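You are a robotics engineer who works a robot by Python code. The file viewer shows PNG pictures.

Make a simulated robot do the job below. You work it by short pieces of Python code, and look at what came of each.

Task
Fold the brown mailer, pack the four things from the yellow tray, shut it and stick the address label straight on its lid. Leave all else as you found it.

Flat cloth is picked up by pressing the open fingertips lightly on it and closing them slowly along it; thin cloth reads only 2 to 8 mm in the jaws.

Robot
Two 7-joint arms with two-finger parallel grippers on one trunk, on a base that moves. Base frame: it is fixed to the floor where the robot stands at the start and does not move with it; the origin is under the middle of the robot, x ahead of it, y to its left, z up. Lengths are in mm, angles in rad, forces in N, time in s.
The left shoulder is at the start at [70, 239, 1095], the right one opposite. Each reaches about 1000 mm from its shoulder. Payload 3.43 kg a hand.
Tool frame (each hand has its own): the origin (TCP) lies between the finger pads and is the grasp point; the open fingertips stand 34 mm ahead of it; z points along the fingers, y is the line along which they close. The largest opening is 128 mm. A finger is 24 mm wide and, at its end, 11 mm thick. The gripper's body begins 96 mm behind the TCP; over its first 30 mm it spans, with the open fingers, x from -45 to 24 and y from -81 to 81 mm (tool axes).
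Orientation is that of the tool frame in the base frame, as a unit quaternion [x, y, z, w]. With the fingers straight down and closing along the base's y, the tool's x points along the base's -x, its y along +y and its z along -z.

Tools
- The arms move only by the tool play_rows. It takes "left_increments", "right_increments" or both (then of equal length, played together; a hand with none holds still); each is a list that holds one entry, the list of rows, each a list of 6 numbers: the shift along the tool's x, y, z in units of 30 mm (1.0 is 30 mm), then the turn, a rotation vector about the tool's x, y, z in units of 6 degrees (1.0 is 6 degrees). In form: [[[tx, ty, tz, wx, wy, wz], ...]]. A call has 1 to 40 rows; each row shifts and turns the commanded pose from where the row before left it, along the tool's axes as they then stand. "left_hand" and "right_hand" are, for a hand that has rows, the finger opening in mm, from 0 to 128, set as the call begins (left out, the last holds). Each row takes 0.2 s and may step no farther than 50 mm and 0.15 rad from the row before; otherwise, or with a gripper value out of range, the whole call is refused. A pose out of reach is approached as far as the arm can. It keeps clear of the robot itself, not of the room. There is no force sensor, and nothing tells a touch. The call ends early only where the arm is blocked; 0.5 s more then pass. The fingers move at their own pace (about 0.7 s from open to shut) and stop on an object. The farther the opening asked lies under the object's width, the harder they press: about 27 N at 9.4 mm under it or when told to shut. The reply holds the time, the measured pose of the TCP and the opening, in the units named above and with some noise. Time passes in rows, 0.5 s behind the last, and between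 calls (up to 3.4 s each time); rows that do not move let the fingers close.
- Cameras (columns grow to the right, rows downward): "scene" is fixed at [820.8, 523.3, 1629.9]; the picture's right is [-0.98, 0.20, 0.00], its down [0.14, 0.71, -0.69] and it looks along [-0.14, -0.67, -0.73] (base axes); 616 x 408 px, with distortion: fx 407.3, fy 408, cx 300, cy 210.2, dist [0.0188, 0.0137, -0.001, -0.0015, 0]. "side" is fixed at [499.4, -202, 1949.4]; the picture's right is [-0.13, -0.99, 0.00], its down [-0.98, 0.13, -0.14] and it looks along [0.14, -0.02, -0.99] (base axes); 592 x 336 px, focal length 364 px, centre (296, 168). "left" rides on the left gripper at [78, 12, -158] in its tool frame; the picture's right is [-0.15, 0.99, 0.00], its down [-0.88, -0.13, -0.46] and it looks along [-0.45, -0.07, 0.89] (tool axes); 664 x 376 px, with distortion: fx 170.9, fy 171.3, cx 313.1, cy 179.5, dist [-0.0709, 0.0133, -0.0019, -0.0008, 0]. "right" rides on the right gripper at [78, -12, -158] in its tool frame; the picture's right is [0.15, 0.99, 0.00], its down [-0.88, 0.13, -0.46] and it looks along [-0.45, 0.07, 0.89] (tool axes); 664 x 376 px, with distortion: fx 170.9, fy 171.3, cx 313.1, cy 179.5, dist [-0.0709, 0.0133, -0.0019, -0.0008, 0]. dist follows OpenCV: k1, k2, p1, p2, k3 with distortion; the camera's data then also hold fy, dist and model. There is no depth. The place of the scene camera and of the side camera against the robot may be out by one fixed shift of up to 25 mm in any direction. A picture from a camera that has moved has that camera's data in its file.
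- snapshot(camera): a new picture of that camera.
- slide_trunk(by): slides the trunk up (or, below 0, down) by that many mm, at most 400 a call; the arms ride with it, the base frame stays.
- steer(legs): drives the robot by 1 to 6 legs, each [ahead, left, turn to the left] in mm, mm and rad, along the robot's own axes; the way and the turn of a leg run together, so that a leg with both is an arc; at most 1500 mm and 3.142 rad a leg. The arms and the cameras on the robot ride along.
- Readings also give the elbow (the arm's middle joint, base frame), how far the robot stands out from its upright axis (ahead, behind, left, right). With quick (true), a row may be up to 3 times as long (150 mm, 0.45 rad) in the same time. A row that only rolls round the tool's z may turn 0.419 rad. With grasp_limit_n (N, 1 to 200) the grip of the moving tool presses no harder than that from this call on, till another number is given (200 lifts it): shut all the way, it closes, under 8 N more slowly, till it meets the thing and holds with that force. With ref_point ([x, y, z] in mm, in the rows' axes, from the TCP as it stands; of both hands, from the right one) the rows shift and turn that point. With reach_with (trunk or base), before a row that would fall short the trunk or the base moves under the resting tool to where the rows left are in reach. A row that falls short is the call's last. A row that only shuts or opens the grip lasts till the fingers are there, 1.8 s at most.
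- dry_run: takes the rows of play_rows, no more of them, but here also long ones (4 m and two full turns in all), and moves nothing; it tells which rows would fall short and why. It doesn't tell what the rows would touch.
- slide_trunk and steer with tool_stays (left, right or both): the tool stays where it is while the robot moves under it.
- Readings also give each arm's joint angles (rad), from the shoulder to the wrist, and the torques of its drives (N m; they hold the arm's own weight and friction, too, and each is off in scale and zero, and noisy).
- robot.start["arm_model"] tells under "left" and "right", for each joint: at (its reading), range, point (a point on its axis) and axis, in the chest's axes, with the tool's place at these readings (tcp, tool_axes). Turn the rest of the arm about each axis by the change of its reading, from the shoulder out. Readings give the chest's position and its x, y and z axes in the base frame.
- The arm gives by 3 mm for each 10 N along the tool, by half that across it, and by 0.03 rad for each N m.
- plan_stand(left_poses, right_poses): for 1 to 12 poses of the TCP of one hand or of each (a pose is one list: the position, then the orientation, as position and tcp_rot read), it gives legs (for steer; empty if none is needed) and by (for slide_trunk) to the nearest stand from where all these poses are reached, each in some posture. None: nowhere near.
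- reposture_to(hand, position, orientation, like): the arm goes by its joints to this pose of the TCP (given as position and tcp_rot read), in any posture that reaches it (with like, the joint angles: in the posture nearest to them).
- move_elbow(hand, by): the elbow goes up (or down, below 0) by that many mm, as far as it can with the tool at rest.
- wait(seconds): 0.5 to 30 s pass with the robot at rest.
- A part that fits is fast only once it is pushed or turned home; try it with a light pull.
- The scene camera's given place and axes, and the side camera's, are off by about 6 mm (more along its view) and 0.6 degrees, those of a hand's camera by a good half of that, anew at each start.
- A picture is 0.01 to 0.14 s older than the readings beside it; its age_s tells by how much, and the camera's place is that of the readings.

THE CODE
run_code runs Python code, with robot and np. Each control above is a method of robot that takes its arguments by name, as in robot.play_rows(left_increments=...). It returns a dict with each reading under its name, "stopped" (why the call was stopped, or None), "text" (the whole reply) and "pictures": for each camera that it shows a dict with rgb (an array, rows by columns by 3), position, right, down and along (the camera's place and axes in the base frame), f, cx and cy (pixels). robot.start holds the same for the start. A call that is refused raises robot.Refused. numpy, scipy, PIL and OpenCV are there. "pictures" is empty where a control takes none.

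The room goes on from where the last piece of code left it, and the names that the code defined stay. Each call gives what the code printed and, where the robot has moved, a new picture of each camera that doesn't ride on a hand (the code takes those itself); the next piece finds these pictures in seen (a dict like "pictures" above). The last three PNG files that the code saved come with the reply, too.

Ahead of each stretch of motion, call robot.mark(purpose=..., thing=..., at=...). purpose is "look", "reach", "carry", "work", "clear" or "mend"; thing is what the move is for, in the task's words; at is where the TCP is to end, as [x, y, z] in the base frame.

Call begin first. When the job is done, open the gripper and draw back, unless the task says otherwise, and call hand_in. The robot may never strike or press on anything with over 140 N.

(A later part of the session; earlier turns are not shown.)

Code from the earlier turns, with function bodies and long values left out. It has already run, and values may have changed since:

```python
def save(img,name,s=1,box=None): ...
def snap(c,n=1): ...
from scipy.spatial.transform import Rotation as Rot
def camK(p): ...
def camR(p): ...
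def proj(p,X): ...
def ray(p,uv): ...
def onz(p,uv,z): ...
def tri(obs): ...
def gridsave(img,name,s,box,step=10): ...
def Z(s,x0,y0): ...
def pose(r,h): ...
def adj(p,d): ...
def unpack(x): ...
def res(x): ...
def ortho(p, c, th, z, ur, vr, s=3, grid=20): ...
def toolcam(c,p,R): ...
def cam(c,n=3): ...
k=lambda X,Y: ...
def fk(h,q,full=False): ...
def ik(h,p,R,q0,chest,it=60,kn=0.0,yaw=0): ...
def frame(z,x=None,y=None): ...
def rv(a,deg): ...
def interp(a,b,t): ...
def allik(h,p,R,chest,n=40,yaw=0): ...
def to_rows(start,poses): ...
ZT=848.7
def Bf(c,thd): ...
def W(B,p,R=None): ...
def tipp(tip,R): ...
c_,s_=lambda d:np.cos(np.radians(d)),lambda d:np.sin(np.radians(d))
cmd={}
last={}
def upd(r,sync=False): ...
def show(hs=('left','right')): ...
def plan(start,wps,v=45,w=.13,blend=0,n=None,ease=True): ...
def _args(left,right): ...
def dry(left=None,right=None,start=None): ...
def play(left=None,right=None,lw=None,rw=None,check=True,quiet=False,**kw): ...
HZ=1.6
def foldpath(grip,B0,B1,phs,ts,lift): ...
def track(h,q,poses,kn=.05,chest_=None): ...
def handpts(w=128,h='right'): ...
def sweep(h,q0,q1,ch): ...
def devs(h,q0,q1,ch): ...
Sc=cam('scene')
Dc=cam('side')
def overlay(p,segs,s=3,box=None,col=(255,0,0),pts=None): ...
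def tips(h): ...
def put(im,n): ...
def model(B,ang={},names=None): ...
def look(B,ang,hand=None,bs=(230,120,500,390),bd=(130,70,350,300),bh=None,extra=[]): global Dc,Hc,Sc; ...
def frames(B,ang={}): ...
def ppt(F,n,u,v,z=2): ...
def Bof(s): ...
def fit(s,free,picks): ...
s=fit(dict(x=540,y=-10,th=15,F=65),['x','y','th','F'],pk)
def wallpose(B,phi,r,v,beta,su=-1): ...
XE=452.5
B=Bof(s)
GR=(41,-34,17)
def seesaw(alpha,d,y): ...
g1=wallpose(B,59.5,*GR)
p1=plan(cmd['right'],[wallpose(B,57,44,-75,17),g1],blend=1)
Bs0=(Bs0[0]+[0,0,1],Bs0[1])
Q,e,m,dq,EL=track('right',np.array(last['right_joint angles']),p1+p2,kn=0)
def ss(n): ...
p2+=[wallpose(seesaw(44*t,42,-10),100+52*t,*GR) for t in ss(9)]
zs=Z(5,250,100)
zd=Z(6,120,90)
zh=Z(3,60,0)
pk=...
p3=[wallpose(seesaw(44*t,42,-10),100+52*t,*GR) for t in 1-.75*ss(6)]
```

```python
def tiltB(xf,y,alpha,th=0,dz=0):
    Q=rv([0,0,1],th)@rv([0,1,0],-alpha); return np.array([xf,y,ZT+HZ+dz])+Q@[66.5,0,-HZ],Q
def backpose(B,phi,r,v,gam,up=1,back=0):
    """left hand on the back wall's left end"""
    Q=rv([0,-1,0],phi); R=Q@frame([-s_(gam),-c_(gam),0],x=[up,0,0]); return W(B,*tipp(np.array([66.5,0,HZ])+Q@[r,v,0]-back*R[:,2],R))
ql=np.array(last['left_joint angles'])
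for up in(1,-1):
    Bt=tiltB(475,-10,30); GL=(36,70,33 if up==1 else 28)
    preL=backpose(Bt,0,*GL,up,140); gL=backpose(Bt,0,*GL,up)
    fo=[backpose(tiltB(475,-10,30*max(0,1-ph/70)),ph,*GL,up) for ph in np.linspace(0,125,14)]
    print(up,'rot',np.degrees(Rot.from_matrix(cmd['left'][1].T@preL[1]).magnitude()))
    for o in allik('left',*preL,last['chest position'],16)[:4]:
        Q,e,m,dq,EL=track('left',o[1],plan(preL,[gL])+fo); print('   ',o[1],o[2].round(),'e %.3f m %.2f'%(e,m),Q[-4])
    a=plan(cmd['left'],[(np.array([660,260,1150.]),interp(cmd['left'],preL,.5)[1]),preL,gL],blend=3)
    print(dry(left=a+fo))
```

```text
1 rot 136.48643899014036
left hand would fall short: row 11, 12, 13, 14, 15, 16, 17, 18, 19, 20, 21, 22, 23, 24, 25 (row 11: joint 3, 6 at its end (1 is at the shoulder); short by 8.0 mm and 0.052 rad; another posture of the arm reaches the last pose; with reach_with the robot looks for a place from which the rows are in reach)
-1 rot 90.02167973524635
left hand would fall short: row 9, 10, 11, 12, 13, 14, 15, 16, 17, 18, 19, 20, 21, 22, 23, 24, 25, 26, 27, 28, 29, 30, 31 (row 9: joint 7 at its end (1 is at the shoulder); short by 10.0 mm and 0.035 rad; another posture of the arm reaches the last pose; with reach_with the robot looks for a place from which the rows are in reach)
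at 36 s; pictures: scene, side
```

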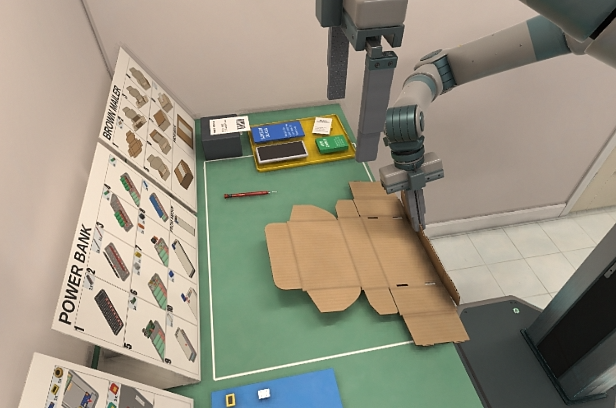

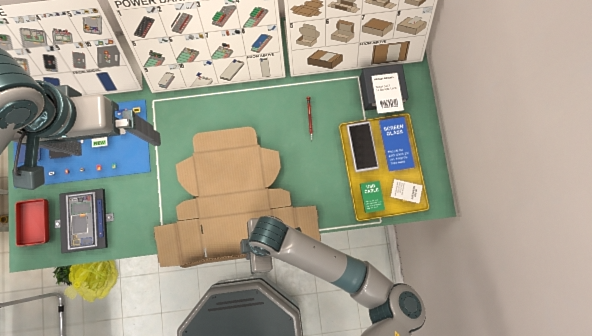

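```python
def leftfold(GL,up,al0=32,th0_=25,top=125,n=14):
    out=[]
    for ph in np.linspace(0,top,n):
        t=min(1,ph/110); out.append(backpose(tiltB(500-20*t,-25,al0*max(0,1-ph/75),th0_*(1-t),1),ph,*GL,up))
    return out
for up in(1,-1):
    Bt=tiltB(500,-25,32,25); GL=(36,70,33 if up==1 else 28)
    preL=backpose(Bt,0,*GL,up,110); gL=backpose(Bt,0,*GL,up); fo=leftfold(GL,up)
    print(up,'rot',np.degrees(Rot.from_matrix(cmd['left'][1].T@preL[1]).as_rotvec()),preL[0])
    for o in allik('left',*preL,last['chest position'],16)[:4]:
        Q,e,m,dq,EL=track('left',o[1],plan(preL,[gL])+fo); print('   ',o[1],o[2].round(),'e %.3f m %.2f'%(e,m),Q[-4],devs('left',ql,o[1],np.array(last['chest position'])))
    a=plan(cmd['left'],[(np.array([630,240,1130.]),interp(cmd['left'],preL,.55)[1]),preL,gL],blend=3)
    print(dry(left=a)); print(dry(left=a+fo))
```

```text
1 rot [  19.75   92.45 -122.44] [609.55 236.57 981.42]
    [ 0.86  0.66 -1.09  1.29 -0.78  1.09 -0.49] [ 325.  605. 1114.] e 0.000 m 0.82 [ 0.88  0.46 -1.27  1.44 -1.43  0.67 -1.05] (np.float64(50.4185386211786), np.float64(0.0), np.float64(413.55534717456237))
    [ 1.22  0.7  -1.77  1.29 -0.18  0.92 -0.86] [ 370.  617. 1209.] e 0.000 m 0.48 [ 1.14  0.48 -1.71  1.44 -0.98  0.4  -1.25] (np.float64(34.74732916824061), np.float64(0.0), np.float64(405.5652119476475))
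    [ 0.62  0.45 -0.48  1.29 -1.26  1.4  -0.29] [ 296.  537. 1031.] e 0.000 m 0.63 [ 0.68  0.36 -0.89  1.44 -1.68  0.93 -1.05] (np.float64(72.73662914585711), np.float64(0.0), np.float64(428.5985875766006))
    [ 1.53  0.55 -2.42  1.29 -2.64 -0.98  1.83] [ 419.  572. 1294.] e 0.000 m 0.13 [ 1.45  0.34 -2.29  1.44 -2.57 -0.3   0.66] (np.float64(266.5148298165362), np.float64(0.0), np.float64(698.8139736720674))
every row is in reach
every row is in reach
-1 rot [ 73.69 -19.68  24.07] [598.54 238.47 975.68]
    [ 1.1   0.76 -1.62  1.37 -0.24  0.83  2.29] [ 342.  635. 1181.] e 0.000 m 0.72 [ 1.09  0.48 -1.69  1.4  -0.72  0.41  1.6 ] (np.float64(42.806966569373124), np.float64(0.0), np.float64(416.8805334232798))
    [ 0.49  0.37 -0.27  1.37  1.74 -1.45 -0.26] [263. 510. 993.] e 0.000 m 0.58 [ 0.55  0.25 -0.63  1.4   1.41 -1.08 -1.2 ] (np.float64(259.7483659104915), np.float64(0.0), np.float64(1181.0463464644401))
    [ 1.48  0.62 -2.35  1.37 -2.61 -0.89 -1.38] [ 403.  597. 1280.] e 0.008 m 0.00 [ 1.38  0.38 -2.21  1.4  -2.63 -0.37 -2.48] (np.float64(261.59469801077586), np.float64(0.0), np.float64(693.6273922115392))
    [ 0.49  0.39 -0.3   1.37 -1.38  1.42  2.88] [263. 514. 995.] e 0.000 m 0.12 [ 0.62  0.34 -0.82  1.4  -1.6   0.94  1.96] (np.float64(91.24974275996746), np.float64(0.0), np.float64(451.2519134390194))
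left hand would fall short: row 11, 12, 13 (row 11: joint 7 at its end (1 is at the shoulder); short by 29.0 mm and 0.122 rad; another posture of the arm reaches the last pose; with reach_with the robot looks for a place from which the rows are in reach)
left hand would fall short: row 11, 12, 13, 14, 15, 16, 17, 18, 19, 20, 21, 22, 23, 24, 25, 26, 27, 28, 29 (row 11: joint 7 at its end (1 is at the shoulder); short by 29.0 mm and 0.122 rad; another posture of the arm reaches the last pose; with reach_with the robot looks for a place from which the rows are in reach)
at 36 s; pictures: scene, side
```

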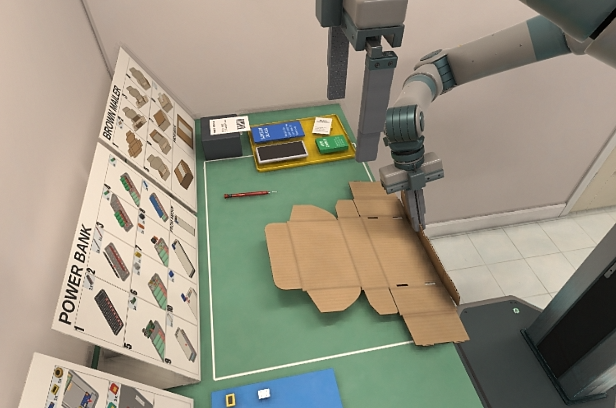

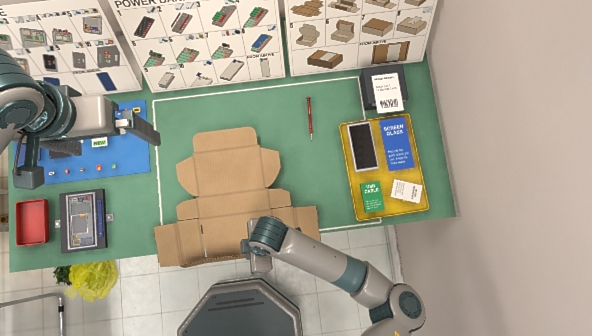

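```python
GL=(36,70,33); Bt=tiltB(500,-25,32,25)
def frontpose(xf,y,th,phi,dz=0): return wallpose(tiltB(xf,y,0,th,dz),phi,*GR)
wp=[frontpose(414,-10,0,98,3),frontpose(450,-12,3,88,4),frontpose(490,-20,14,68,3),frontpose(500,-25,25,48,1)]
pr_=plan(cmd['right'],wp,v=14,w=.08,blend=3)
preL=backpose(Bt,0,*GL,1,160)
pl_=plan(cmd['left'],[(np.array([650,250,1160.]),interp(cmd['left'],preL,.55)[1]),preL],blend=5)
print(len(pr_),len(pl_))
robot.mark(purpose='carry',thing='brown mailer',at=wp[-1][0].tolist())
play(left=pl_,right=pr_,lw=44)
look(Bt,{'F':80},'left',bs=(200,100,520,390),bd=(90,70,350,300))
```

```text
16 23
left tip [609.77 254.79 986.68] err [-0.76  2.86  0.85] rot [ 0.37 -0.03 -0.1 ] w 44.1 q [ 1.05  0.78 -1.41  1.27 -0.48  1.07 -0.68] elb [332.0, 643.1, 1175.9]
right tip [488.79 -68.23 882.28] err [-0.79 -0.69  0.57] rot [ 0.04  0.24 -0.54] w 2.4 q [ 0.37  1.03 -0.9   2.17  0.79 -0.73 -1.1 ] elb [150.1, -467.6, 1118.4]
t 41.9 chest [-22.4, 124.8, 1336.9]
at 42 s; pictures: scene, side, a.png, b.png, c.png
```

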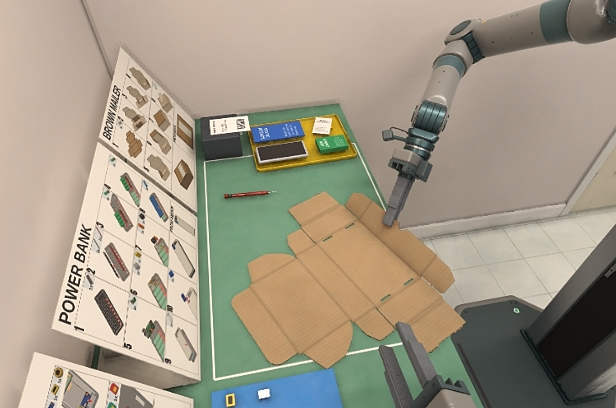

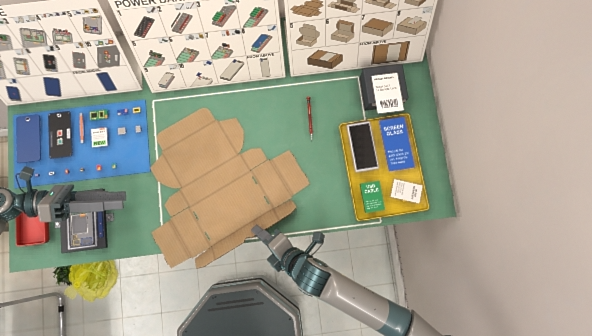

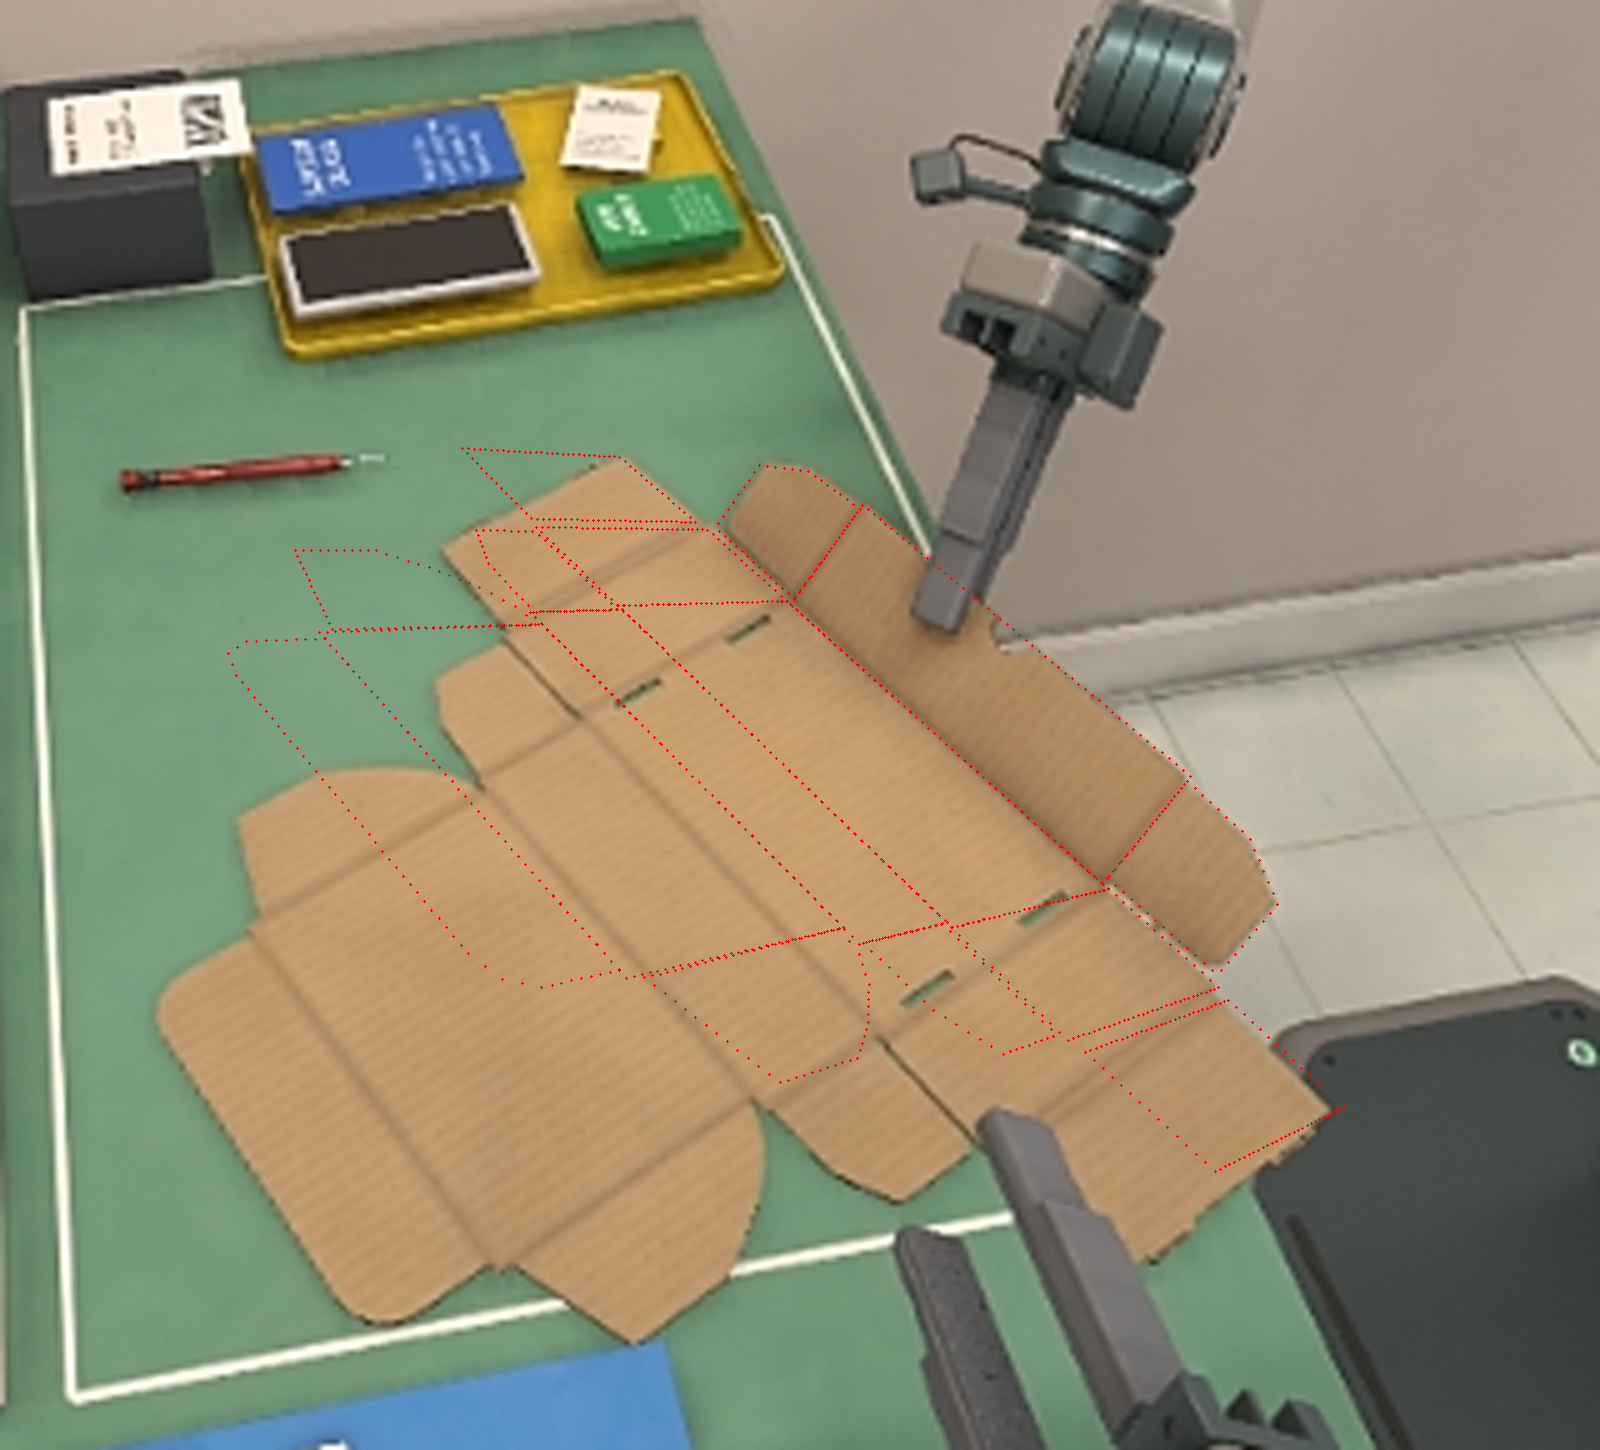

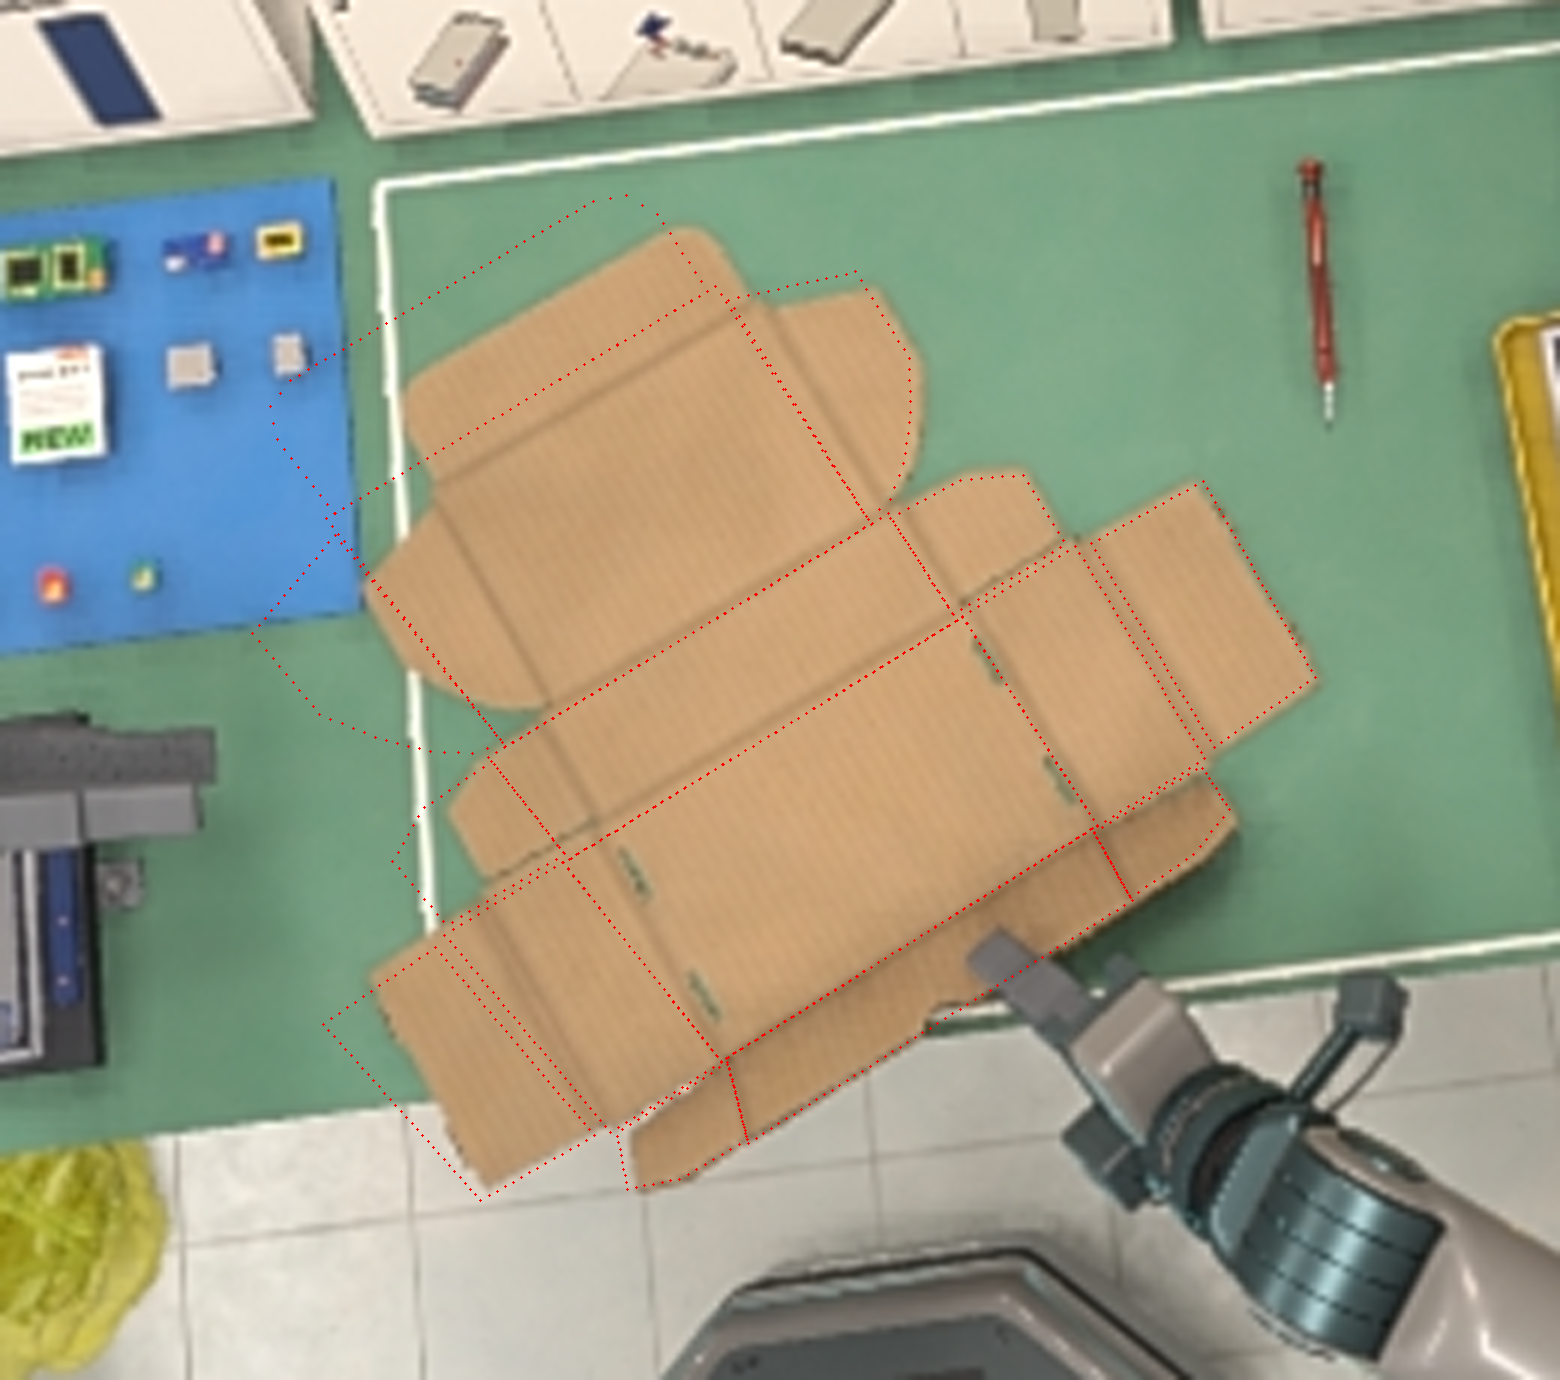

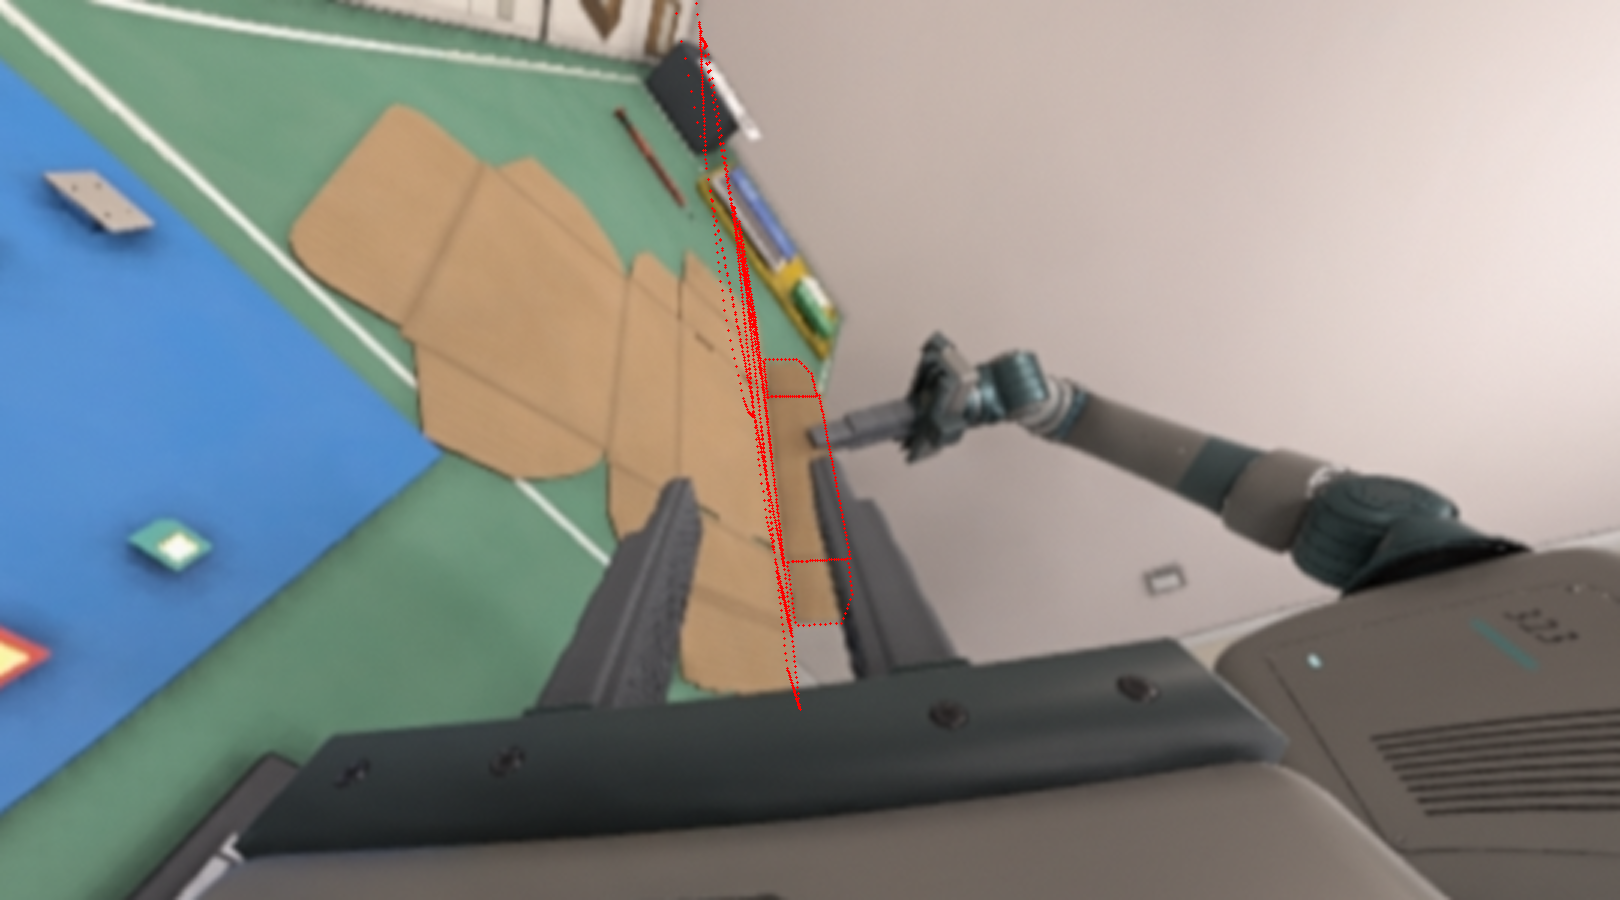

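```python
def airB(xf,y,h,th,roll,alpha):
    Q=rv([0,0,1],th)@rv([1,0,0],roll)@rv([0,1,0],-alpha); return np.array([xf,y,ZT+HZ+h])+Q@[66.5,0,-HZ],Q
Ba=airB(500,-35,78,25,16,-7)
gR=wallpose(Ba,66,*GR); preL=backpose(Ba,0,*GL,1,135); gL=backpose(Ba,0,*GL)
pr_=plan(cmd['right'],[gR],v=12,w=.06); pl_=plan(cmd['left'],[preL],n=len(pr_))
print(len(pr_),dry(left=pl_+plan(preL,[gL]),right=pr_))
robot.mark(purpose='reach',thing='brown mailer: back wall',at=gL[0].tolist())
play(left=pl_,right=pr_)
look(Ba,{'F':66},'left',bs=(200,100,520,390),bd=(90,70,350,300),bh=(150,0,480,280))
```

```text
11 every row is in reach
left tip [640.92 235.67 951.23] err [0.7  1.89 1.02] rot [ 0.25 -0.41 -0.19] w 44.1 q [ 1.05  0.55 -1.49  0.82 -0.29  1.35 -0.17] elb [376.0, 561.1, 1151.0]
right tip [506.58 -77.72 956.5 ] err [-0.86  1.83 -0.07] rot [-0.14  0.15  0.02] w 2.4 q [ 0.76  0.99 -0.93  1.93  1.61 -1.17 -1.3 ] elb [236.3, -457.6, 1164.2]
t 44.7 chest [-21.4, 125.7, 1336.8]
at 45 s; pictures: scene, side, a.png, b.png, c.png
```

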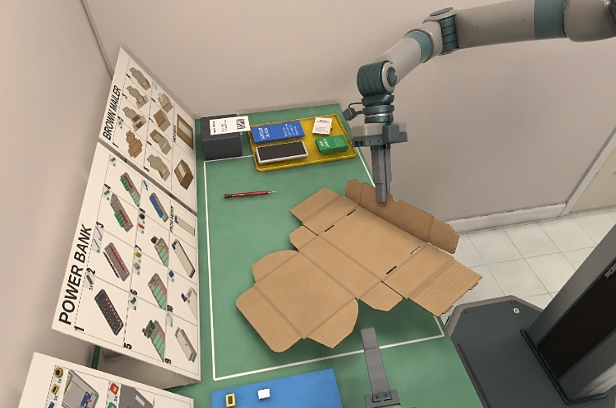

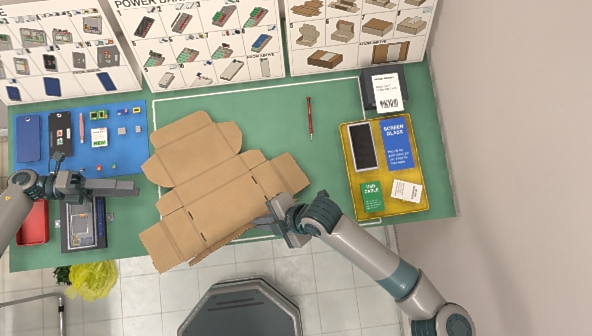

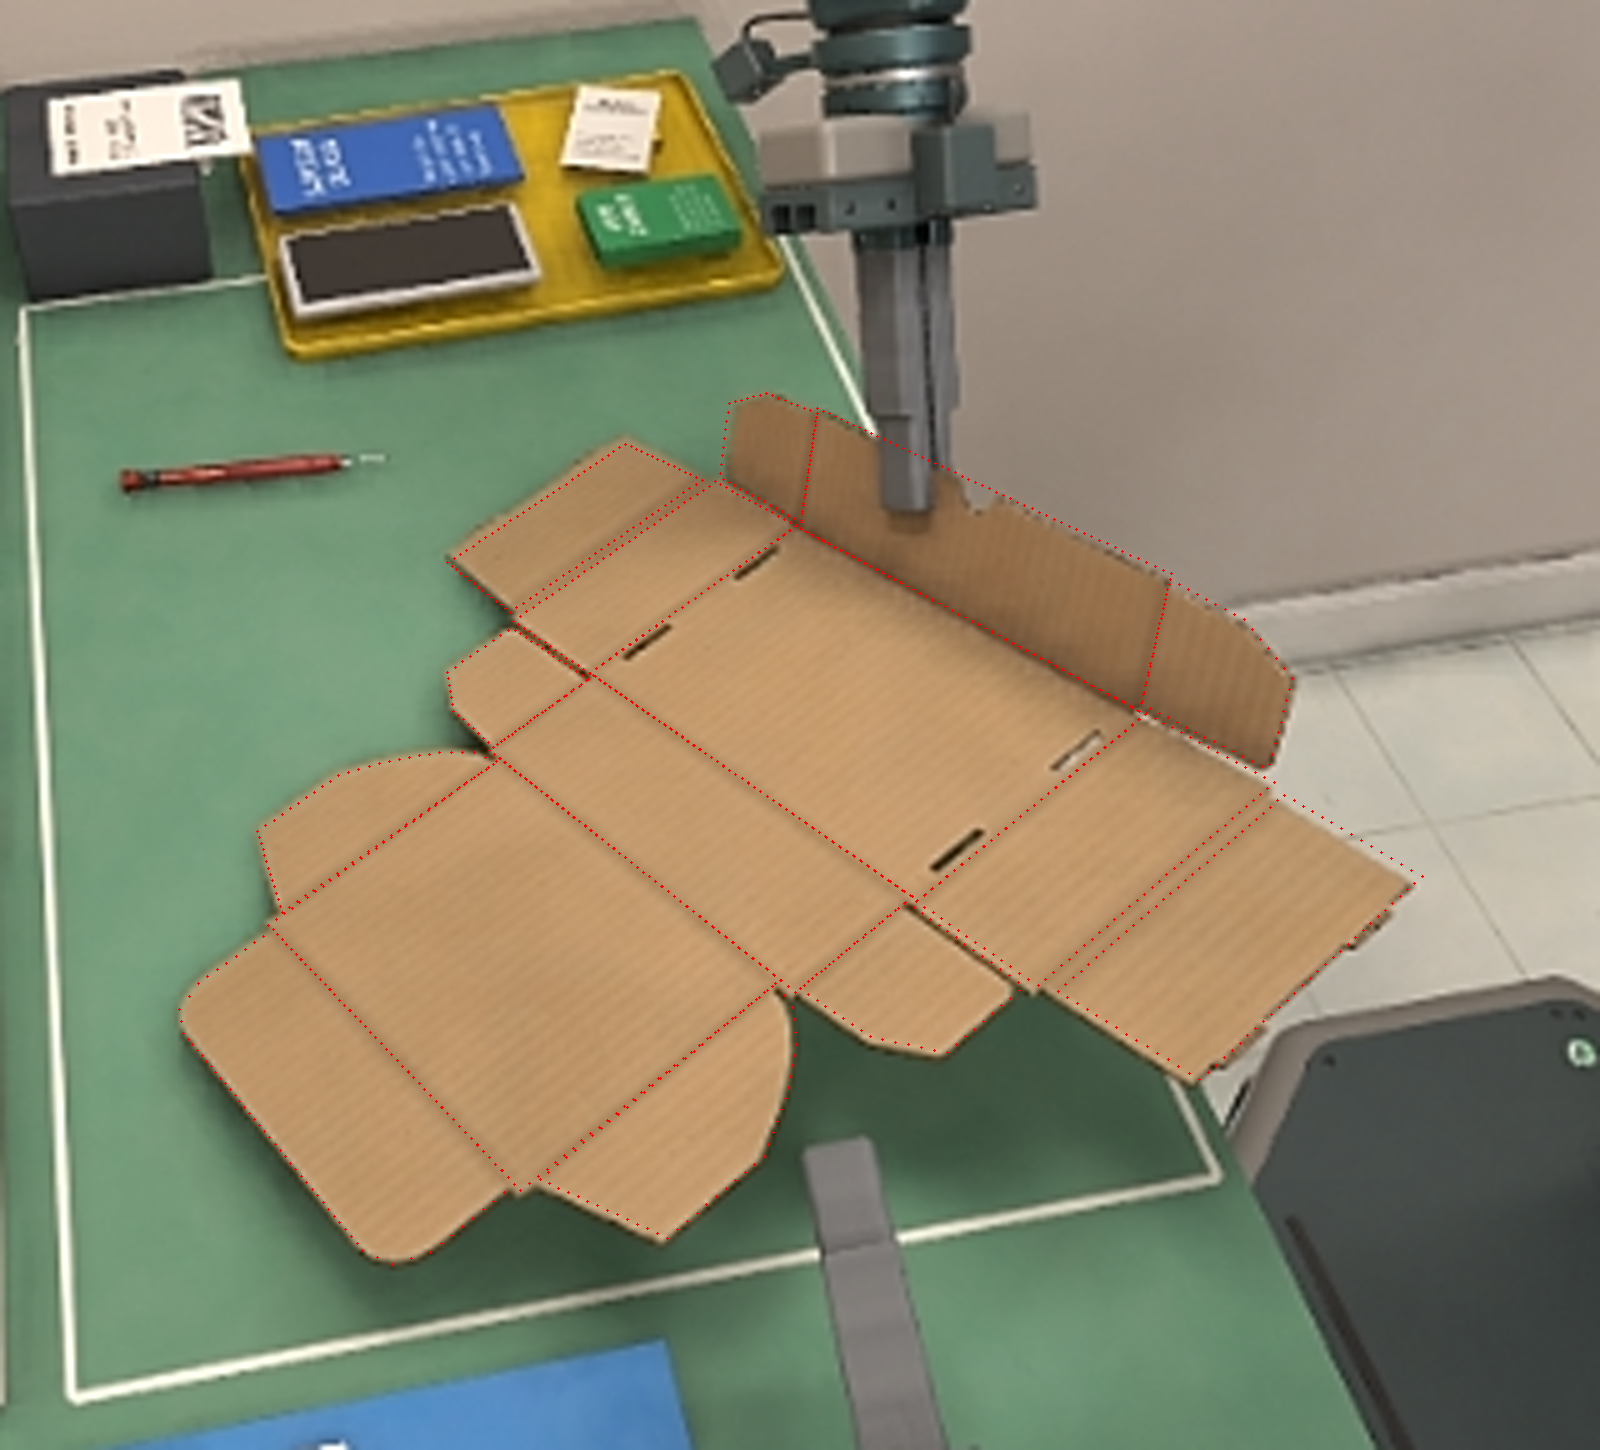

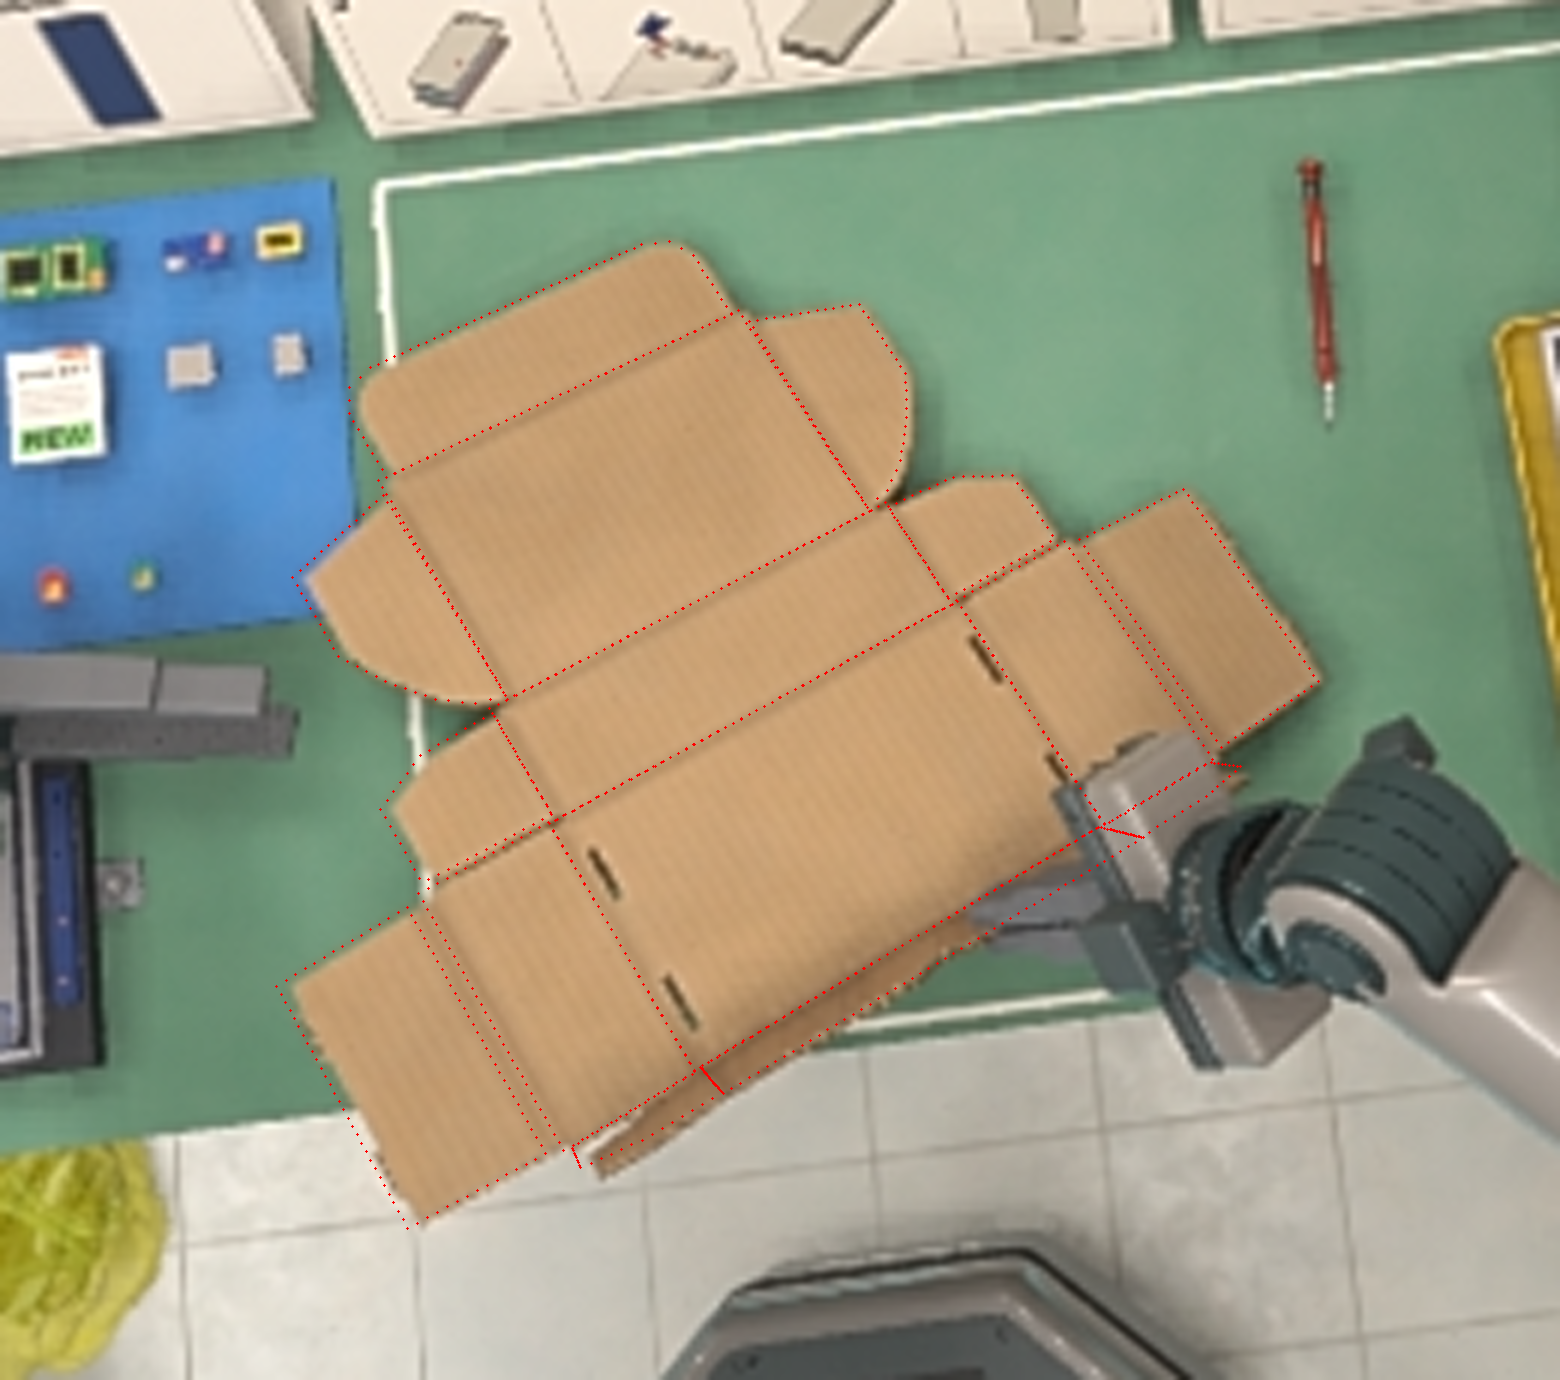

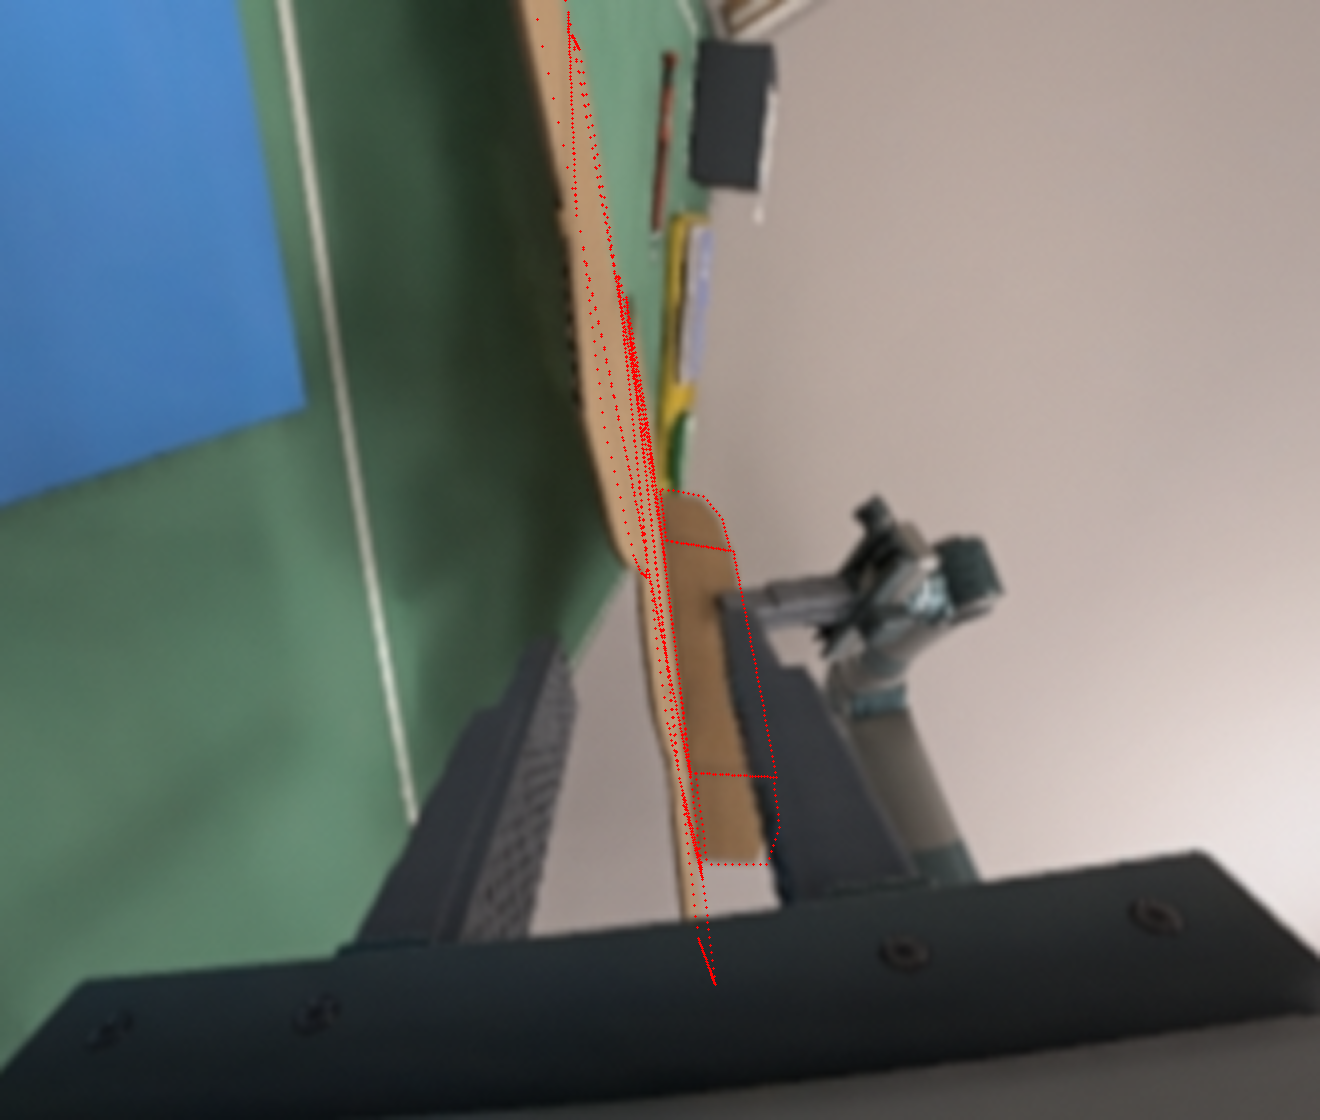

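```python
zs=Z(5,200,100); zd=Z(6,90,70)
pk=[(Sc,('base',35.5,102),zs(957,850)),(Sc,('base',-35.5,102),zs(1076,750)),(Sc,('base',35.5,-102),zs(647,642)),(Sc,('base',-35.5,-102),zs(755,563)),(Sc,('iL',-61,240),zs(1415,884)),(Sc,('iL',61,240),zs(1195,1083)),
(Sc,('dL',233,151.5),zs(665,1243)),(Sc,('dR',233,-151.5),zs(258,830)),(Sc,('eBL',111,168),zs(946,1053)),(Dc,('base',35.5,102),zd(604,873)),(Dc,('base',-35.5,102),zd(681,1002)),(Dc,('base',35.5,-102),zd(986,658)),
(Dc,('dL',233,151.5),zd(304,580)),(Dc,('dR',233,-151.5),zd(862,303)),(Dc,('iL',61,240),zd(292,990)),(Dc,('iL',-61,240),zd(418,1224))]
t_=fit(dict(x=560,y=-10,th=25,dz=70,pitch=7,roll=16),['x','y','th','dz','pitch','roll'],pk); Bq=Bof(t_)
print(Bq[0]-Ba[0],np.degrees(Rot.from_matrix(Ba[1].T@Bq[1]).as_rotvec()))
gL=backpose(Bq,0,*GL); print('shift in tool frame',gL[1].T@(gL[0]-backpose(Ba,0,*GL)[0]))
A=gL[0]+handpts(44,'left')@gL[1].T; print('lowest',A[:,2].min()-ZT)
put(overlay(Hc,list(model(Bq,{'F':66}).values()),4,(150,0,480,280)),'a')
```

```text
{'x': 558.6, 'y': -7.5, 'th': 27.1, 'dz': 66.3, 'pitch': 7.0, 'roll': 15.3} 
res [[0.1, 0.0], [0.4, 0.3], [-0.4, -0.0], [-0.0, -0.0], [-0.0, -0.5], [-0.1, 0.3], [0.4, -0.4], [-0.3, 0.0], [-0.4, 0.6], [0.1, -0.1], [0.1, 0.2], [-0.0, -0.2], [-0.1, 0.1], [0.5, 0.2], [-0.5, -0.5], [0.2, 0.5]]
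[ 0.09 -2.73 -3.98] [-0.83  0.31  0.08]
shift in tool frame [ 1.1  -5.38  3.17]
lowest 26.451782066298847
at 45 s; pictures: a.png
```

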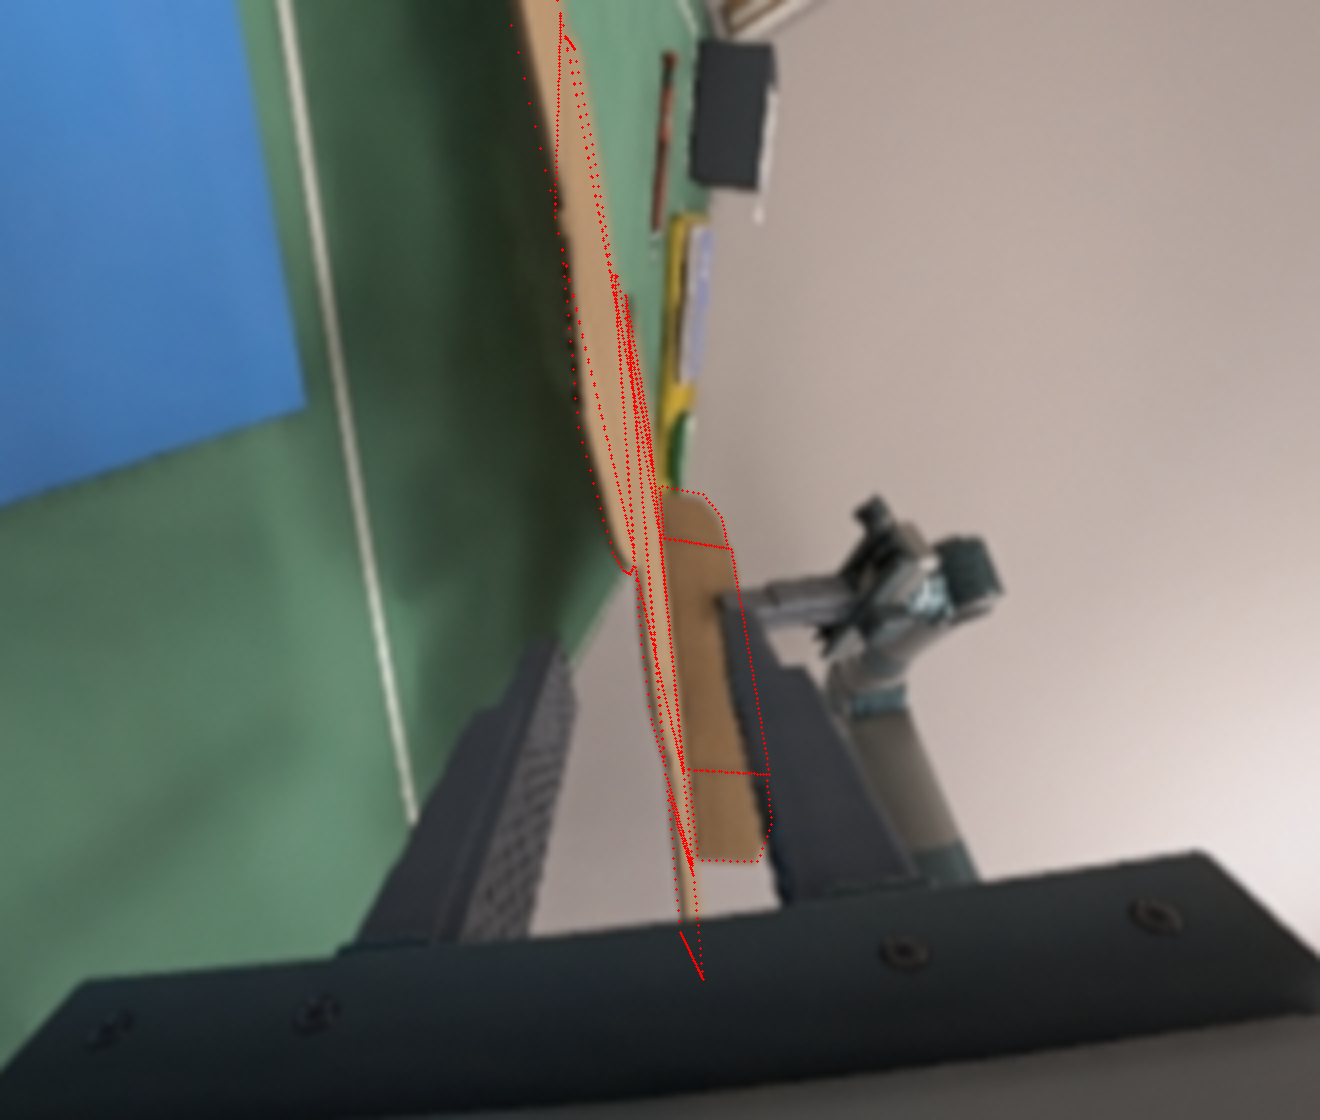

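```python
pl_=plan(cmd['left'],[backpose(Bq,0,*GL,1,105),gL],v=30,blend=1)
play(left=pl_,quiet=True); play(left=[gL],lw=0)
robot.mark(purpose='clear',thing='brown mailer: front wall',at=(cmd['right'][0]-50*cmd['right'][1][:,2]).tolist())
play(right=[cmd['right']],rw=62)
look(Bq,{'F':66},'right',bs=(200,100,520,390),bd=(90,70,350,300),bh=(150,0,480,280))
```

```text
left tip [620.72 100.72 922.27] err [-0.12  1.04 -0.09] rot [ 0.03 -0.02  0.11] w 2.8 q [ 1.    0.41 -1.51  0.94 -0.29  1.1  -0.17] elb [384.5, 507.2, 1118.7]
t 47.0 chest [-20.0, 125.1, 1335.8]
right tip [506.27 -79.41 956.51] err [-1.26  0.13 -0.07] rot [-0.11 -0.   -0.03] w 61.9 q [ 0.76  0.99 -0.93  1.93  1.61 -1.18 -1.3 ] elb [236.1, -457.1, 1162.9]
t 47.8 chest [-20.0, 125.0, 1335.7]
at 48 s; pictures: scene, side, a.png, b.png, c.png
```

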